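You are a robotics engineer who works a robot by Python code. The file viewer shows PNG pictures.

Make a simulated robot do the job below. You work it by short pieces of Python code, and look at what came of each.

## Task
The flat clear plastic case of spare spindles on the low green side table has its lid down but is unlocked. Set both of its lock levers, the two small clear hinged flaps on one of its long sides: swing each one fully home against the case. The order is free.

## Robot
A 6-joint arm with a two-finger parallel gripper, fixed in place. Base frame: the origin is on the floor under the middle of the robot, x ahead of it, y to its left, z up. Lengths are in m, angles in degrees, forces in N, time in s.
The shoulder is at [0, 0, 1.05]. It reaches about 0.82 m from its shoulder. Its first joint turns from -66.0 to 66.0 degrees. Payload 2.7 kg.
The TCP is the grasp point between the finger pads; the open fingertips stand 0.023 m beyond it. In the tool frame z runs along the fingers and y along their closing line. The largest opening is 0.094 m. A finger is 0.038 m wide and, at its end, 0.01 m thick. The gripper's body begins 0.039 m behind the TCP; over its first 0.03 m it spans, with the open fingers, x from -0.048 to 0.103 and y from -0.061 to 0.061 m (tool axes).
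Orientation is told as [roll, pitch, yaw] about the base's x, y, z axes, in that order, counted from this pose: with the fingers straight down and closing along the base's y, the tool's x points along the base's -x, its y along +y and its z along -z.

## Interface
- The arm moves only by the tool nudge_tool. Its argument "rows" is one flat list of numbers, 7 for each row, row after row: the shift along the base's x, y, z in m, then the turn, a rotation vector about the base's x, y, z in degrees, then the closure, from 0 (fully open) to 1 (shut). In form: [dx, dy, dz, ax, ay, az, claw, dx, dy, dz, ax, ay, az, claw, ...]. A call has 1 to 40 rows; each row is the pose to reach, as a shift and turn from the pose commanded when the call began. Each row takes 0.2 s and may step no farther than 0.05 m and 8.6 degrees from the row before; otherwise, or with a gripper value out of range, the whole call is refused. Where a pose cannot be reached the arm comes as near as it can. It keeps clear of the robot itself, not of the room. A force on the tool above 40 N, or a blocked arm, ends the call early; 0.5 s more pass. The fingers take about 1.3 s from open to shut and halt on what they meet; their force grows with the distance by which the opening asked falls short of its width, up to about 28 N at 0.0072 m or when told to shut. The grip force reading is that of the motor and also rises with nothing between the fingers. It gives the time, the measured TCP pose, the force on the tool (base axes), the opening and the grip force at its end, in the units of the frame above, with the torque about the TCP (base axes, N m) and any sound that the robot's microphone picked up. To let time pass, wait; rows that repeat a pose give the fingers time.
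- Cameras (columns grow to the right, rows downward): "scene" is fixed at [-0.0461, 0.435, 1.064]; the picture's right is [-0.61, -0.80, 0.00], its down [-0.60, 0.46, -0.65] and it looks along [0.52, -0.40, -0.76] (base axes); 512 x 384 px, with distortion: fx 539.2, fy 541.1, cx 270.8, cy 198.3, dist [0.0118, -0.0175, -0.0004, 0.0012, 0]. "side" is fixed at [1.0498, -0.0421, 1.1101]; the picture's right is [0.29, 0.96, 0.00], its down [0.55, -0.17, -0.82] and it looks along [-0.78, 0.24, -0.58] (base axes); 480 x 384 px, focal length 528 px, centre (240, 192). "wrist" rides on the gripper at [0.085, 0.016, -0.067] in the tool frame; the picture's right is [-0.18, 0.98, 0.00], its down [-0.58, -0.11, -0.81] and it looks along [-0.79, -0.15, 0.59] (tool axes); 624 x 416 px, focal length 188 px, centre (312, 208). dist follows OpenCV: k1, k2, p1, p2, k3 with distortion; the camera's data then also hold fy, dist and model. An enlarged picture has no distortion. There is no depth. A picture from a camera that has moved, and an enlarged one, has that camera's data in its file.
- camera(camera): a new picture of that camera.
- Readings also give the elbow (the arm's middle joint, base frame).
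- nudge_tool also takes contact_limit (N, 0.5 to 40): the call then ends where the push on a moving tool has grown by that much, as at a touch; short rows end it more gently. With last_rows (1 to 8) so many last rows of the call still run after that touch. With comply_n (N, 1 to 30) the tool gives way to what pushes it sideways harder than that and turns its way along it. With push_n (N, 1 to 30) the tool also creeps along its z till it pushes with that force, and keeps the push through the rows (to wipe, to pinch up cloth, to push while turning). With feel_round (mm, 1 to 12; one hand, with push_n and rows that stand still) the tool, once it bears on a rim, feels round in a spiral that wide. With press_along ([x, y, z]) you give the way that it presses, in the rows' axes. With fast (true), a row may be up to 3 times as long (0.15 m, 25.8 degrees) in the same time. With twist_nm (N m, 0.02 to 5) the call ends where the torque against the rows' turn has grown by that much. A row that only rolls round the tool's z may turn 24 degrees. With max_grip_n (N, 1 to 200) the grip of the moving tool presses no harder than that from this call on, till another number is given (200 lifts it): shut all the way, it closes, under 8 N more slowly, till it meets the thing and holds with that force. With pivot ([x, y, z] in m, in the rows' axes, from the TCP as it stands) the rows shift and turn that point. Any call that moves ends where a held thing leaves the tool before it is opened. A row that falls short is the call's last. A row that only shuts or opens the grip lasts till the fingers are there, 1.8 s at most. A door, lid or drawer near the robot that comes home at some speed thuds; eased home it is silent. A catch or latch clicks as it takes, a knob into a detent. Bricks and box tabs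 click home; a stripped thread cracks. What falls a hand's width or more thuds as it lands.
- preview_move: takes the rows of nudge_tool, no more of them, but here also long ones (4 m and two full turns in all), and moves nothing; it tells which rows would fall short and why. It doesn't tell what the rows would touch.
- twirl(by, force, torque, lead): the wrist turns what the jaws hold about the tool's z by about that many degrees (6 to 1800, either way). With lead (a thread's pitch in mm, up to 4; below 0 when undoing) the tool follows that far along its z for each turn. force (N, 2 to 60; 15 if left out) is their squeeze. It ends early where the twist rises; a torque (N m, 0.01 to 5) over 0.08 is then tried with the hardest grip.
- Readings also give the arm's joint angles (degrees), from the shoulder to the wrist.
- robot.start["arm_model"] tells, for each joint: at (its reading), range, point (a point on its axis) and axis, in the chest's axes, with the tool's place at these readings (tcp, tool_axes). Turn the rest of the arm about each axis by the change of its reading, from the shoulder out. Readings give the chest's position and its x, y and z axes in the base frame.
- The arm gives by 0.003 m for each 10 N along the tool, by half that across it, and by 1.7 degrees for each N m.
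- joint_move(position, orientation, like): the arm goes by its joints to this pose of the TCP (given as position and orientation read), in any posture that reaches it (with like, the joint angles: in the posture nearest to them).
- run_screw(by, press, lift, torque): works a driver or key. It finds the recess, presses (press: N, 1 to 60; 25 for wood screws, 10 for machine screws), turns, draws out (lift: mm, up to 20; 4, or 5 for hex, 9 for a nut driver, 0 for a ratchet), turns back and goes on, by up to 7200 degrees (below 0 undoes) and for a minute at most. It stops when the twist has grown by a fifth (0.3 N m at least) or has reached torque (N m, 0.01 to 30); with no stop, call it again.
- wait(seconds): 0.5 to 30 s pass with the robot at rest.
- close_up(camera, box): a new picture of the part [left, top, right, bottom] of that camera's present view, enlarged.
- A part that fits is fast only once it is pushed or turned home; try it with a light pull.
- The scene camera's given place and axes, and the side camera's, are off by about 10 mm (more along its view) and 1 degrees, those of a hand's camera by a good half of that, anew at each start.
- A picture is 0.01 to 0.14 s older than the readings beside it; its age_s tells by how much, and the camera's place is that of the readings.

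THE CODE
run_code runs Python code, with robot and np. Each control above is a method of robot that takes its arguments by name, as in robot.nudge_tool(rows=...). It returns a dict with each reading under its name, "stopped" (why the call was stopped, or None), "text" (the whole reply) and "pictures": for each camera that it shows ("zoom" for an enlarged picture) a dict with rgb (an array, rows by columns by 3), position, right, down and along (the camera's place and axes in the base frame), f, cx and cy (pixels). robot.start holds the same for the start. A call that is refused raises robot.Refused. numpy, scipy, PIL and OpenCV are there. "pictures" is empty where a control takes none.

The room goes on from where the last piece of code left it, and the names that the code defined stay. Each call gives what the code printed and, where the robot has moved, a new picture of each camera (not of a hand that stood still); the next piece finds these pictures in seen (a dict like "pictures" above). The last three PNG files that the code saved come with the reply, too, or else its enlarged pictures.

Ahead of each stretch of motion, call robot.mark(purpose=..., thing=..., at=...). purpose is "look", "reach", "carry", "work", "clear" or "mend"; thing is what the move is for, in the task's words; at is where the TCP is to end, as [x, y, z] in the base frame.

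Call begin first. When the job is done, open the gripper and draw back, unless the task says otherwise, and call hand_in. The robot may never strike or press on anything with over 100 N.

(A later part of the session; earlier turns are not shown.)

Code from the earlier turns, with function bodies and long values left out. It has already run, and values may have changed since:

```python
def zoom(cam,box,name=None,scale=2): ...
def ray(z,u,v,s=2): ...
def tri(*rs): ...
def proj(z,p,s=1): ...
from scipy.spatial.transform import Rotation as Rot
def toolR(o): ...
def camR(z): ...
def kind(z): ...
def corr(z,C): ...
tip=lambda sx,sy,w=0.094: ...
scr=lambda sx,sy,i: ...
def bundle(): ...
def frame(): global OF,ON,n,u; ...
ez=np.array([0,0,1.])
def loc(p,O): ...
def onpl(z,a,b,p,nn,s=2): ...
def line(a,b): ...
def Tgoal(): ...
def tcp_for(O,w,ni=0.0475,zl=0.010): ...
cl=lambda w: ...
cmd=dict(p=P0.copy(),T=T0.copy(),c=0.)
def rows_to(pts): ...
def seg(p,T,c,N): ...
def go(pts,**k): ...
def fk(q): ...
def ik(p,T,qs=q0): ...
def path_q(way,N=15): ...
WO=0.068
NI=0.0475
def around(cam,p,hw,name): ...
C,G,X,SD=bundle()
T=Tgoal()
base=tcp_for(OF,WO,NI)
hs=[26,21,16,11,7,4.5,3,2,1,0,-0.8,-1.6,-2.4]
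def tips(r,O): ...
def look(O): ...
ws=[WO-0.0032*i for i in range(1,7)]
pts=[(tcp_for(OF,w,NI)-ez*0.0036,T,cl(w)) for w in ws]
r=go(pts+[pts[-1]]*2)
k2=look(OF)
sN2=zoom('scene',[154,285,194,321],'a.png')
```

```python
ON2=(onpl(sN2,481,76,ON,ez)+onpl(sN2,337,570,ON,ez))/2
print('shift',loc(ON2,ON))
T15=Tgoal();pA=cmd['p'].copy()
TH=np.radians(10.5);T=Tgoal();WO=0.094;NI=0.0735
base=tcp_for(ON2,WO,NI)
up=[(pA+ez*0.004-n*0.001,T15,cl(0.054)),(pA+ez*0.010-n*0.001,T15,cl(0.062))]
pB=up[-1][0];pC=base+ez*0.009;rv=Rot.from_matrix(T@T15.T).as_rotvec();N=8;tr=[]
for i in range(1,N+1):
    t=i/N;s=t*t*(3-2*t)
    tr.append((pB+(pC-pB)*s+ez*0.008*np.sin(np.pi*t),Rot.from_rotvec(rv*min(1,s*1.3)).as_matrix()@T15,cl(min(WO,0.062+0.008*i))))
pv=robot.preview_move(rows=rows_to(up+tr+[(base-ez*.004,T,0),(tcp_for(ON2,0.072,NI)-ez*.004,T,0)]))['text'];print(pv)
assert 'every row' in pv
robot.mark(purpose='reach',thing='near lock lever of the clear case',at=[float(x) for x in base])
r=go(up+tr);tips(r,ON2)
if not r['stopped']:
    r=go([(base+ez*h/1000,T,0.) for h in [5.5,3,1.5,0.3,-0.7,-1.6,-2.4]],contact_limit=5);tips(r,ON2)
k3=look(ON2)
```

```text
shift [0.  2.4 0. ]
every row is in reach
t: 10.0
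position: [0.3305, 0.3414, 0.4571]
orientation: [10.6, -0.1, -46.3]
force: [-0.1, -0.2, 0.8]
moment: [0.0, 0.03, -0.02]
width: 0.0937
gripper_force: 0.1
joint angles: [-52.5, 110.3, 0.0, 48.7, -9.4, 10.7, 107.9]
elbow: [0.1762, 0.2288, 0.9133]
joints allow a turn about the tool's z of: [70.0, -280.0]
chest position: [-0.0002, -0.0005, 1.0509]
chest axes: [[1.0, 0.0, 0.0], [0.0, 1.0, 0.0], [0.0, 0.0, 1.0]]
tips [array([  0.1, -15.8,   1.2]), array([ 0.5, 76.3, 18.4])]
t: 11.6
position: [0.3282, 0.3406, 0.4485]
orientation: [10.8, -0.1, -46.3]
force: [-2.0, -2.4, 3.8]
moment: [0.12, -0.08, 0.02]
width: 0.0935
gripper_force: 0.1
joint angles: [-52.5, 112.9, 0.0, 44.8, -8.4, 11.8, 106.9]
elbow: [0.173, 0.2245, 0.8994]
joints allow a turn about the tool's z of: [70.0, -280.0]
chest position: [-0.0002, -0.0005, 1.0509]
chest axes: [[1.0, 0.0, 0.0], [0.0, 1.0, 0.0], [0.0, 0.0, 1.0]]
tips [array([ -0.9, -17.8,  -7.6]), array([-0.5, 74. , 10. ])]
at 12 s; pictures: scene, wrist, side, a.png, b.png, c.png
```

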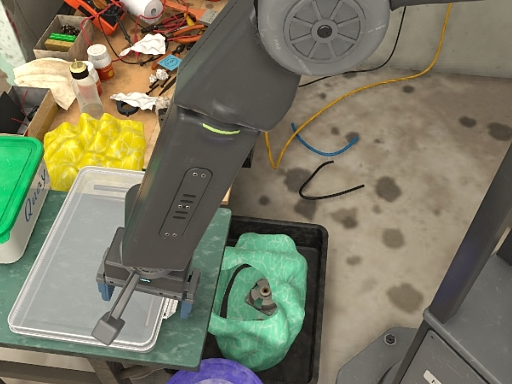

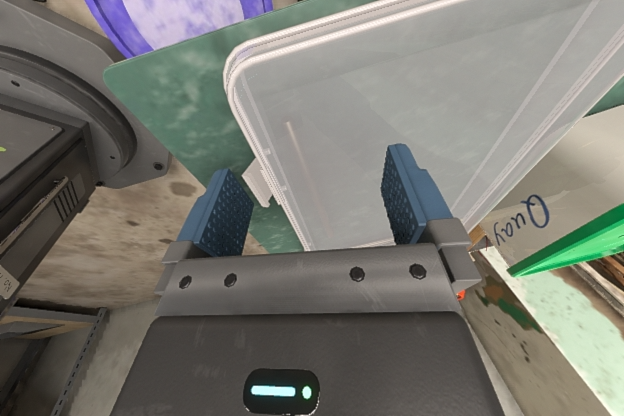

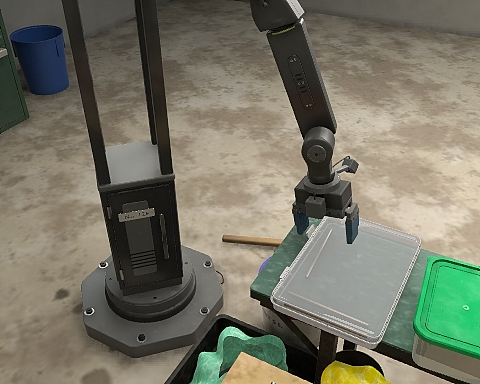

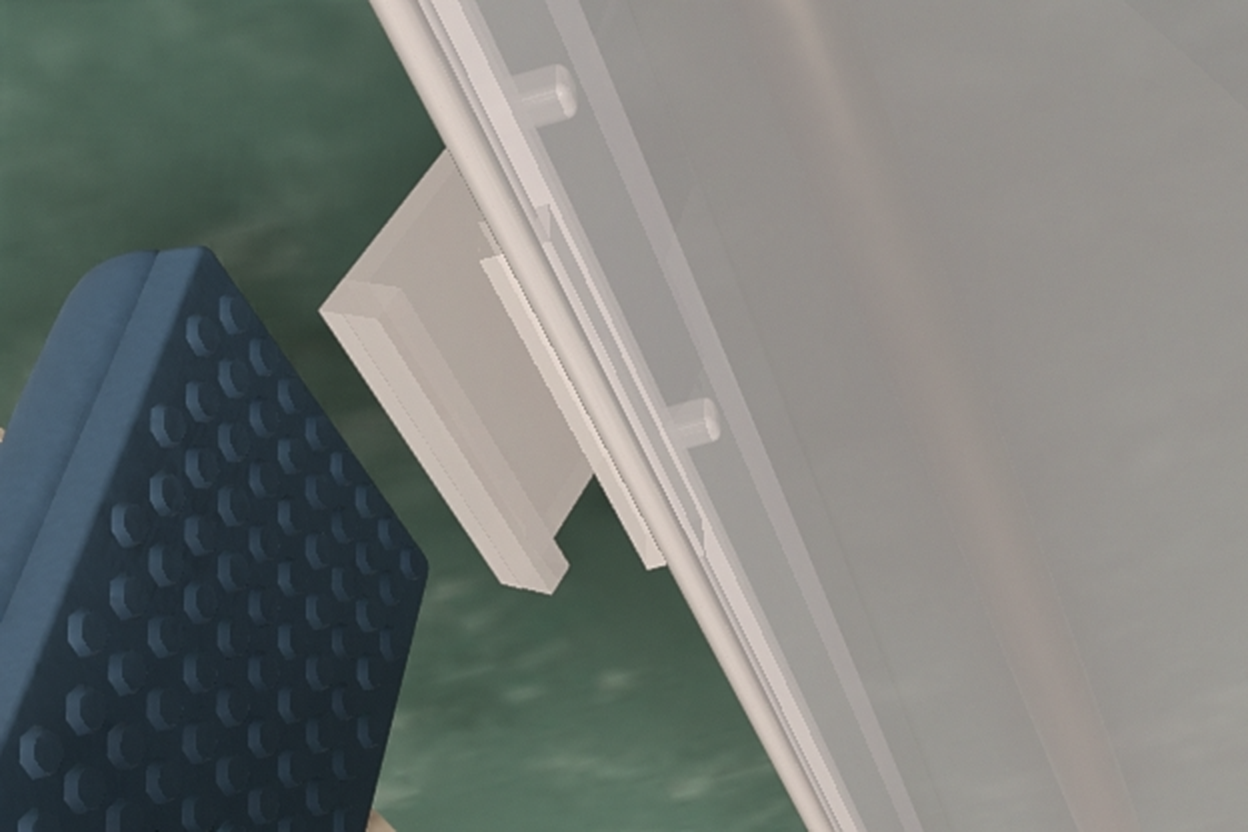

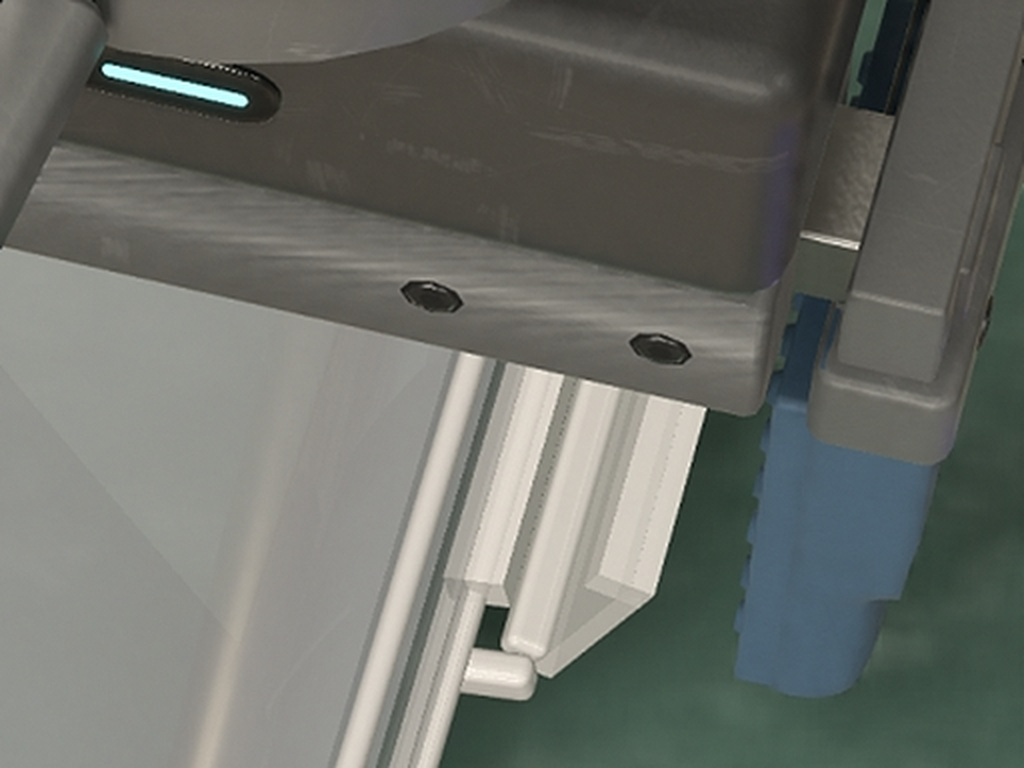

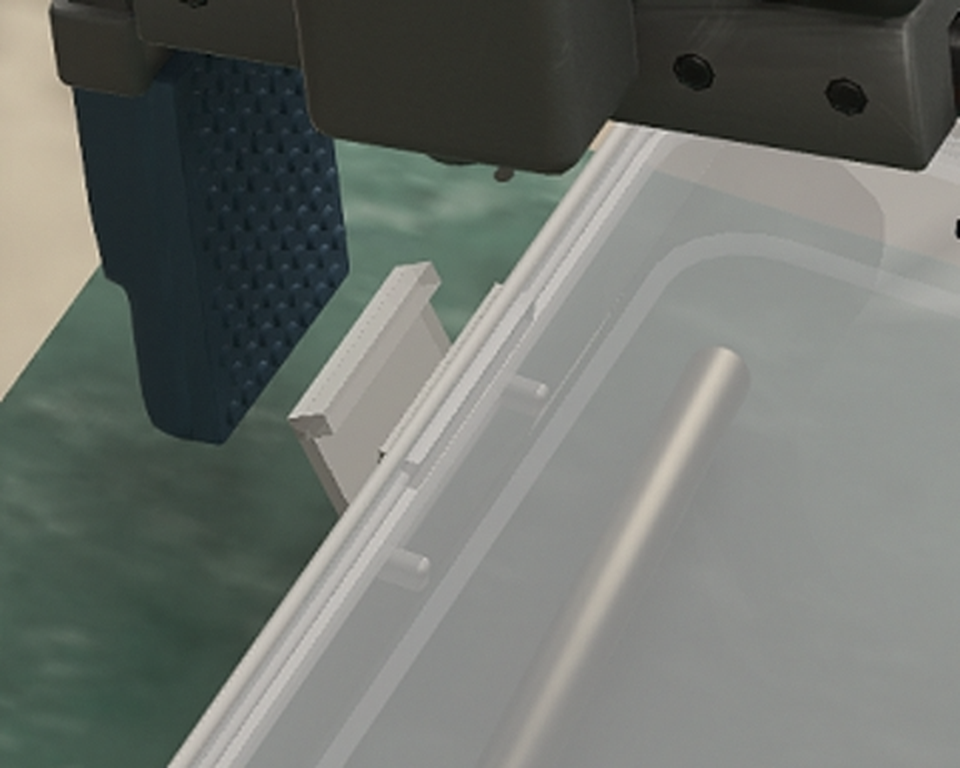

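```python
ws=[WO-0.0033*i for i in range(1,7)]
pts=[(tcp_for(ON2,w,NI)-ez*0.0036,T,cl(w)) for w in ws]
robot.mark(purpose='work',thing='near lock lever of the clear case',at=[float(x) for x in pts[-1][0]])
r=go(pts+[pts[-1]]*2)
tips(r,ON2);k4=look(ON2)
```

```text
t: 13.3
position: [0.3365, 0.3474, 0.4497]
orientation: [10.9, 0.0, -46.2]
force: [-2.2, -0.5, 4.7]
mean force: [-2.32, -1.49, 6.15]
moment: [0.16, -0.12, -0.02]
width: 0.0752
gripper_force: 3.4
joint angles: [-52.3, 114.4, 0.0, 40.1, -6.3, 14.9, 104.4]
elbow: [0.1698, 0.2209, 0.8929]
joints allow a turn about the tool's z of: [70.0, -270.0]
chest position: [-0.0003, -0.0006, 1.0509]
chest axes: [[1.0, 0.0, 0.0001], [0.0, 1.0, 0.0001], [-0.0001, -0.0001, 1.0]]
heard: click
tips [array([ 0. ,  1.9, -4.7]), array([ 0.2, 75.7,  9.5])]
at 13 s; pictures: scene, wrist, side, a.png, b.png, c.png
```

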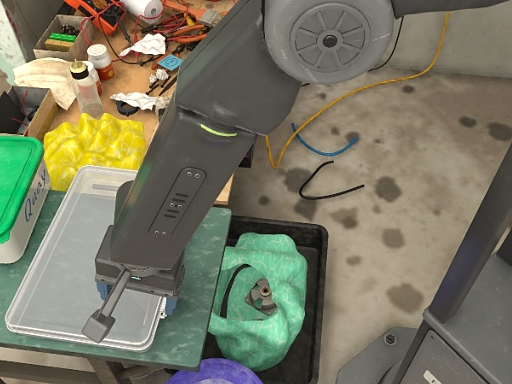

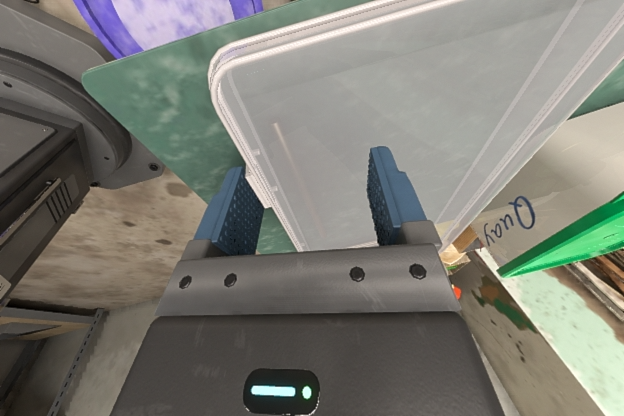

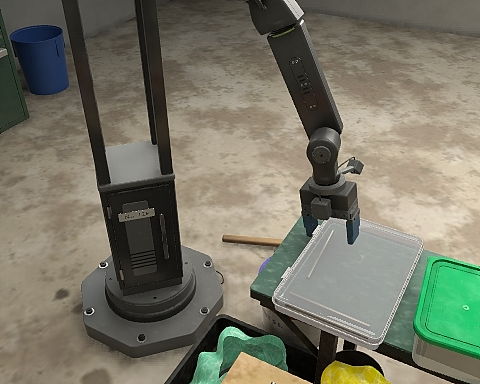

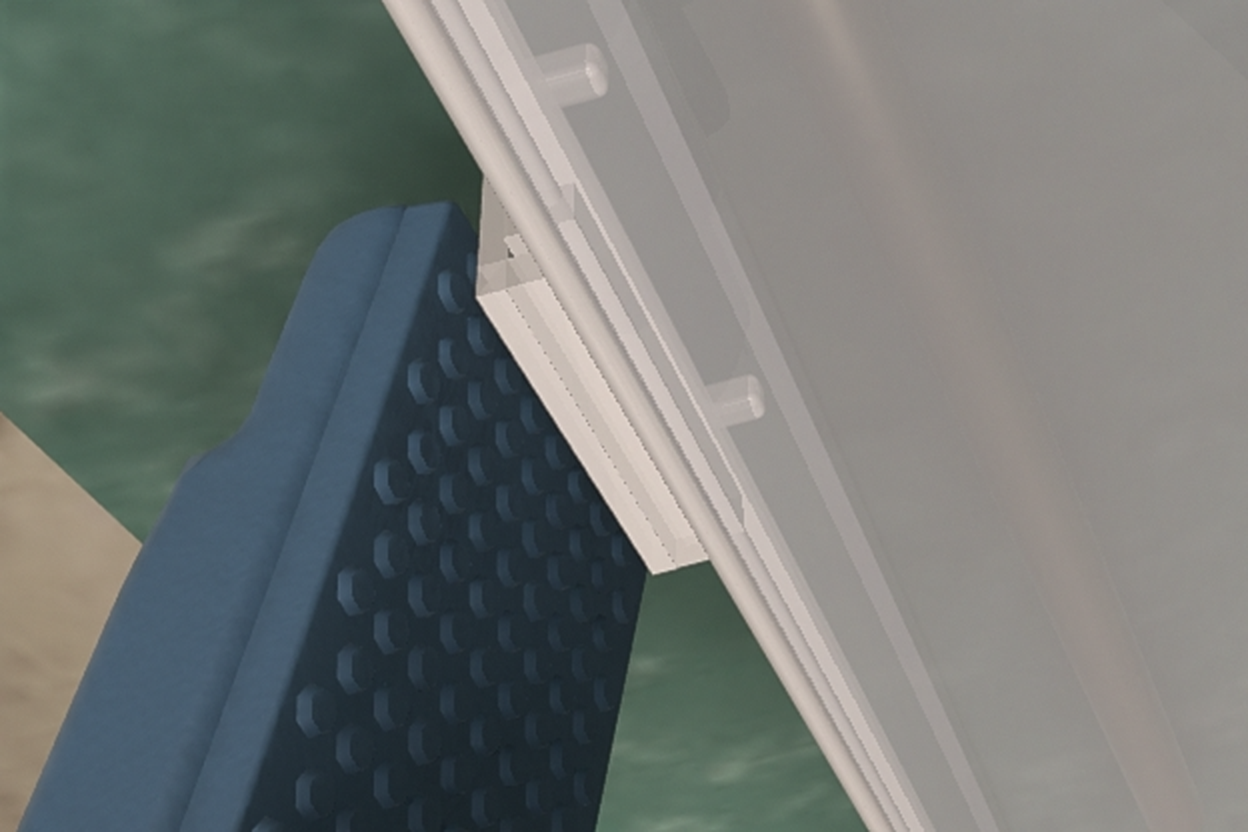

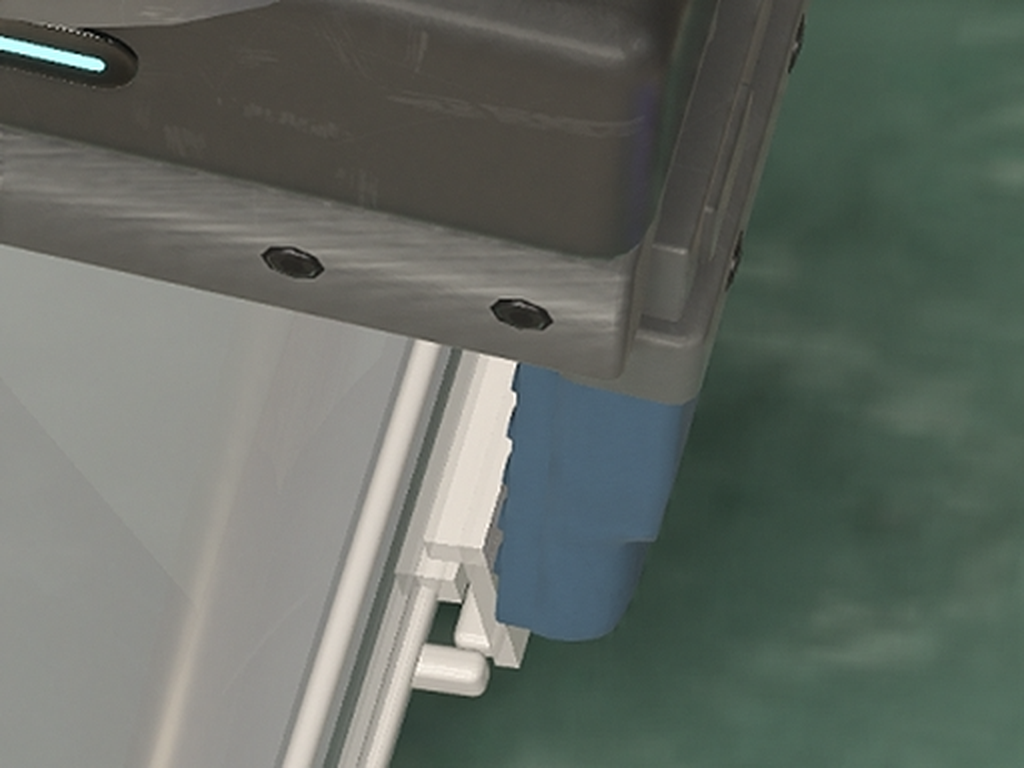

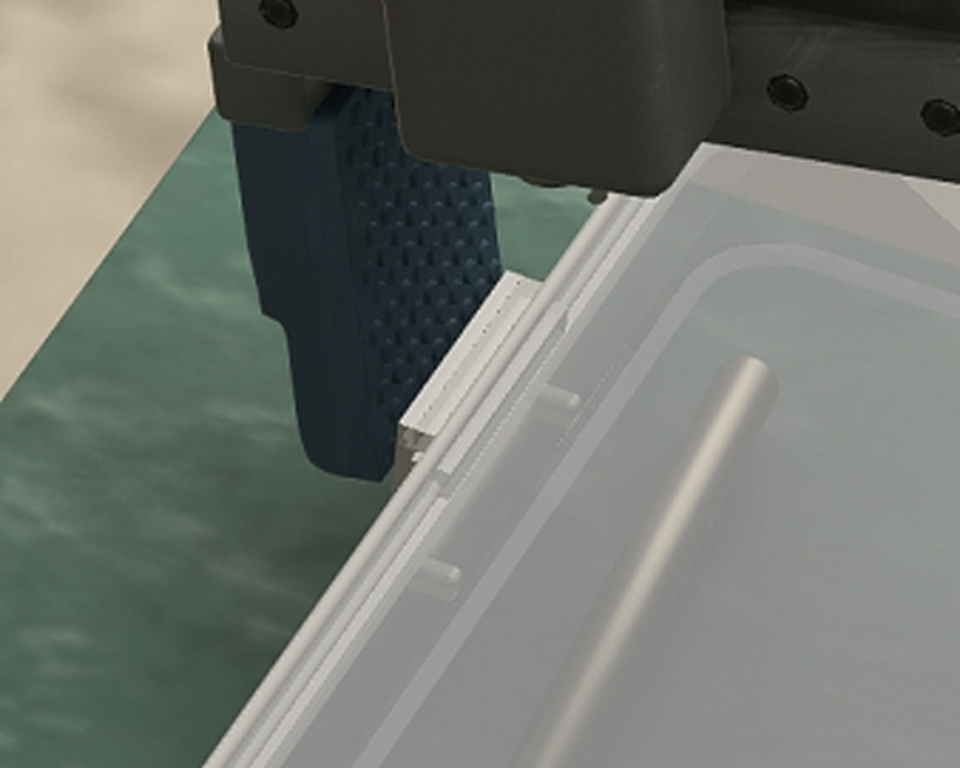

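```python
a=loc(onpl(k4[1],483,548,X['N_out_near'],u),ON2);b=loc(onpl(k4[1],520,667,X['N_out_near'],u),ON2)
ang=np.degrees(np.arctan2(b[1]-a[1],a[2]-b[2]));print(a,b,'lean',ang)
assert abs(ang)<3
pA=cmd['p'].copy();TA=cmd['T'].copy();TH=0;Tu=Tgoal()
up=[(pA+ez*0.004-n*0.001,TA,cl(0.079)),(pA+ez*0.011-n*0.001,TA,cl(0.087))]
rv=Rot.from_matrix(Tu@TA.T).as_rotvec()
for h,s in [(.024,.15),(.045,.4),(.07,.65),(.095,.85),(.112,.96),(.12,1)]:
    up.append((pA+ez*h-n*(0.001+0.015*s),Rot.from_rotvec(rv*s).as_matrix()@TA,0.))
pv=robot.preview_move(rows=rows_to(up))['text'];print(pv);assert 'every row' in pv
robot.mark(purpose='clear',thing='clear case of spare spindles',at=[float(x) for x in up[-1][0]])
r=go(up)
f1=around('side',OF+n*.004,15,'a.png');f2=around('side',ON2+n*.004,15,'b.png');f3=around('wrist',(OF+ON2)/2,100,'c.png')
```

```text
[-15.9   2.2   3.1] [-15.9   2.2 -18.3] lean 0.0
every row is in reach
t: 15.3
position: [0.3231, 0.3341, 0.5656]
orientation: [0.0, 0.0, -46.1]
force: [-0.6, -0.5, 0.4]
moment: [0.01, -0.03, -0.01]
width: 0.0938
gripper_force: 0.0
joint angles: [-52.1, 89.4, 0.0, 69.1, -0.2, 21.5, 98.4]
elbow: [0.1975, 0.2517, 1.0277]
joints allow a turn about the tool's z of: [70.0, -270.0]
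chest position: [-0.0002, -0.0005, 1.0509]
chest axes: [[1.0, 0.0, 0.0], [0.0, 1.0, 0.0], [0.0, 0.0, 1.0]]
at 15 s; pictures: scene, wrist, side, a.png, b.png, c.png
```

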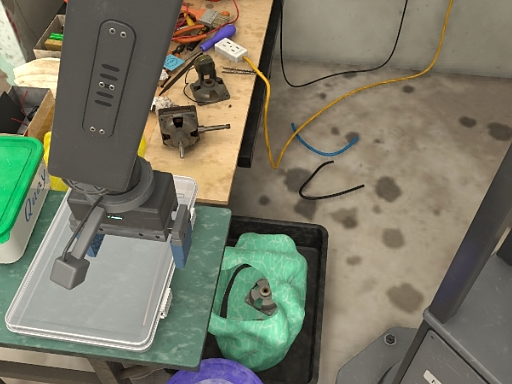

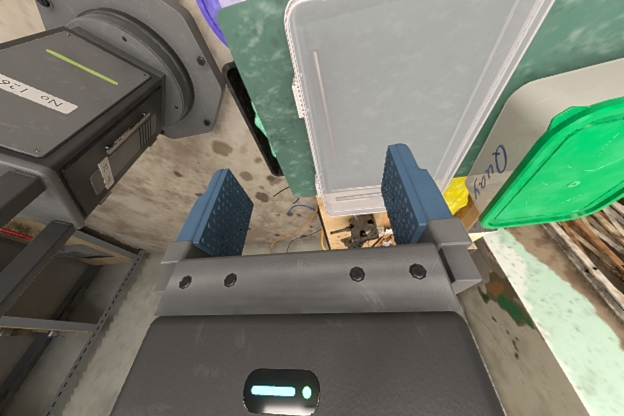

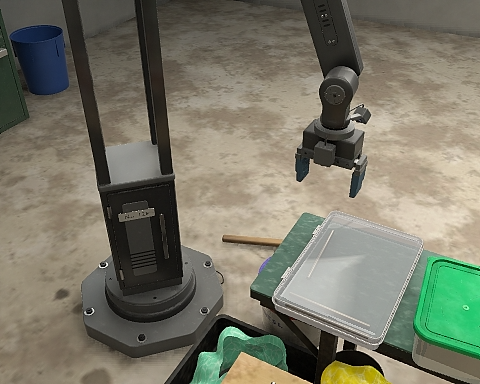

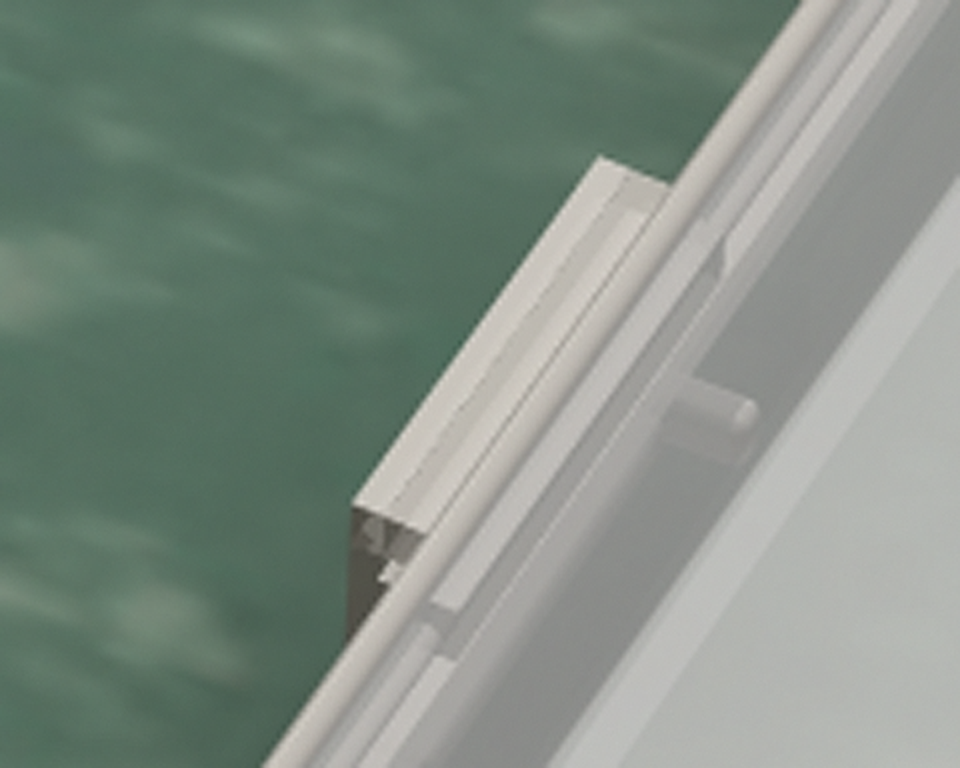

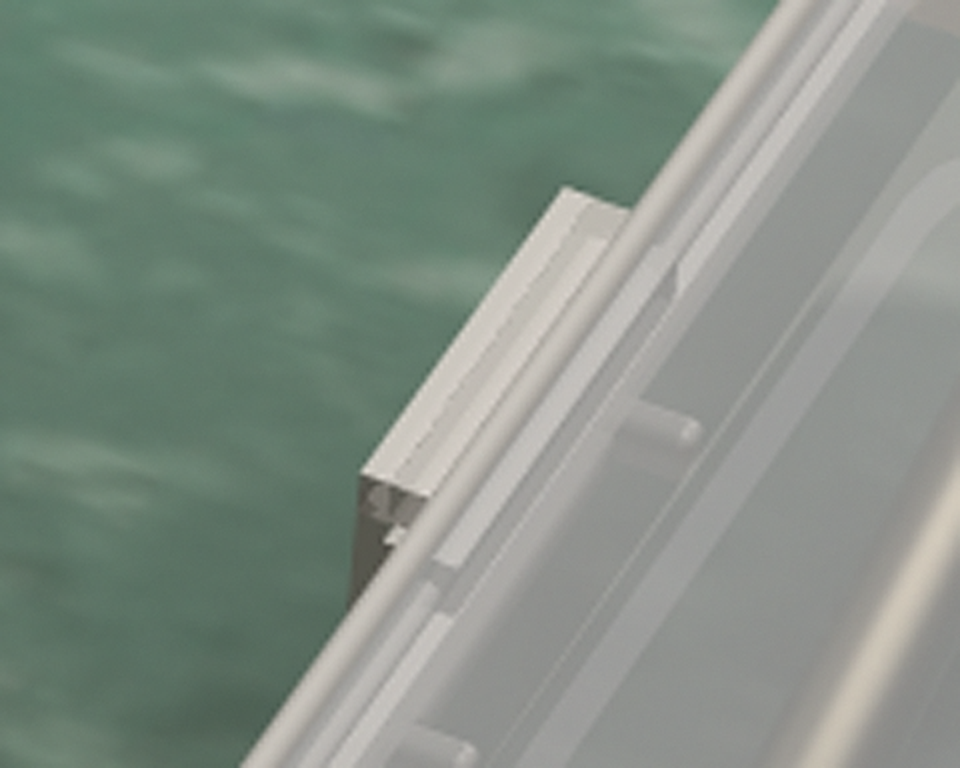

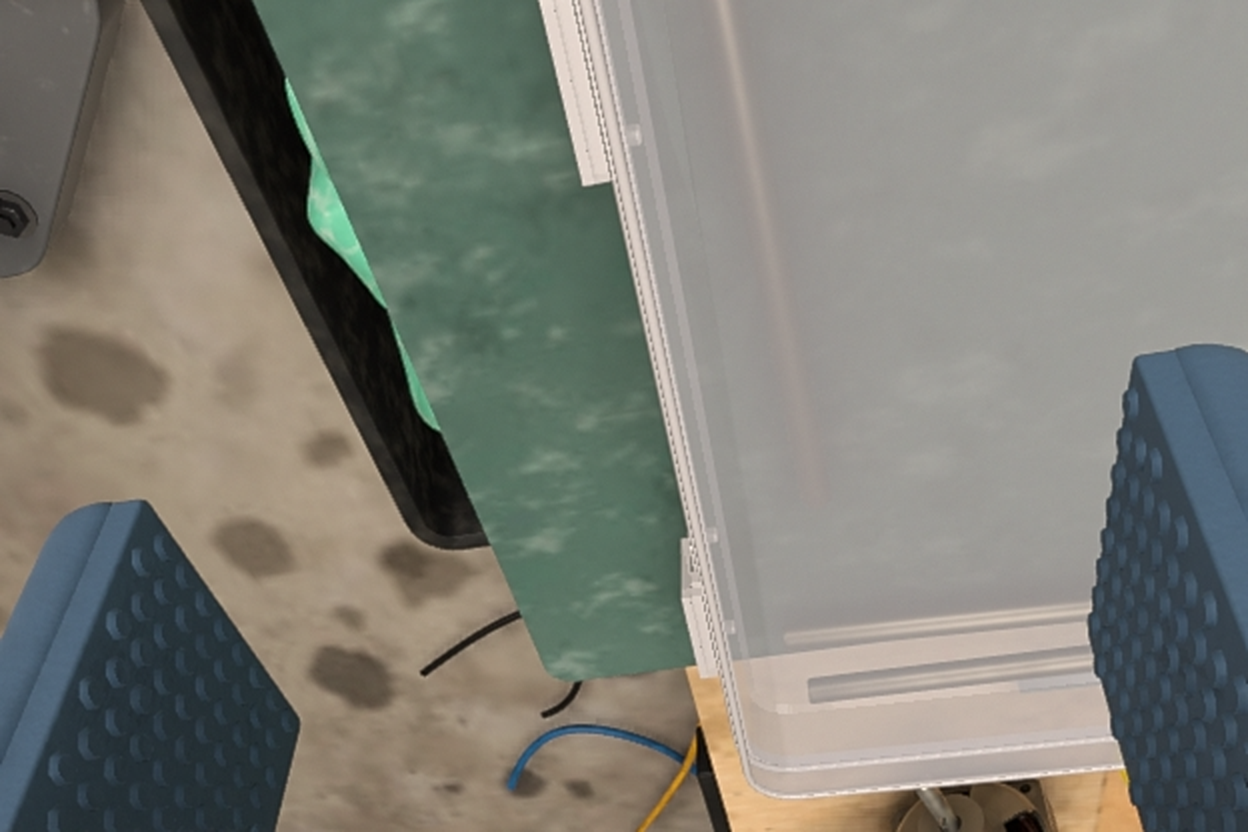

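Request:
hand_in()

```text
Handed in.
```

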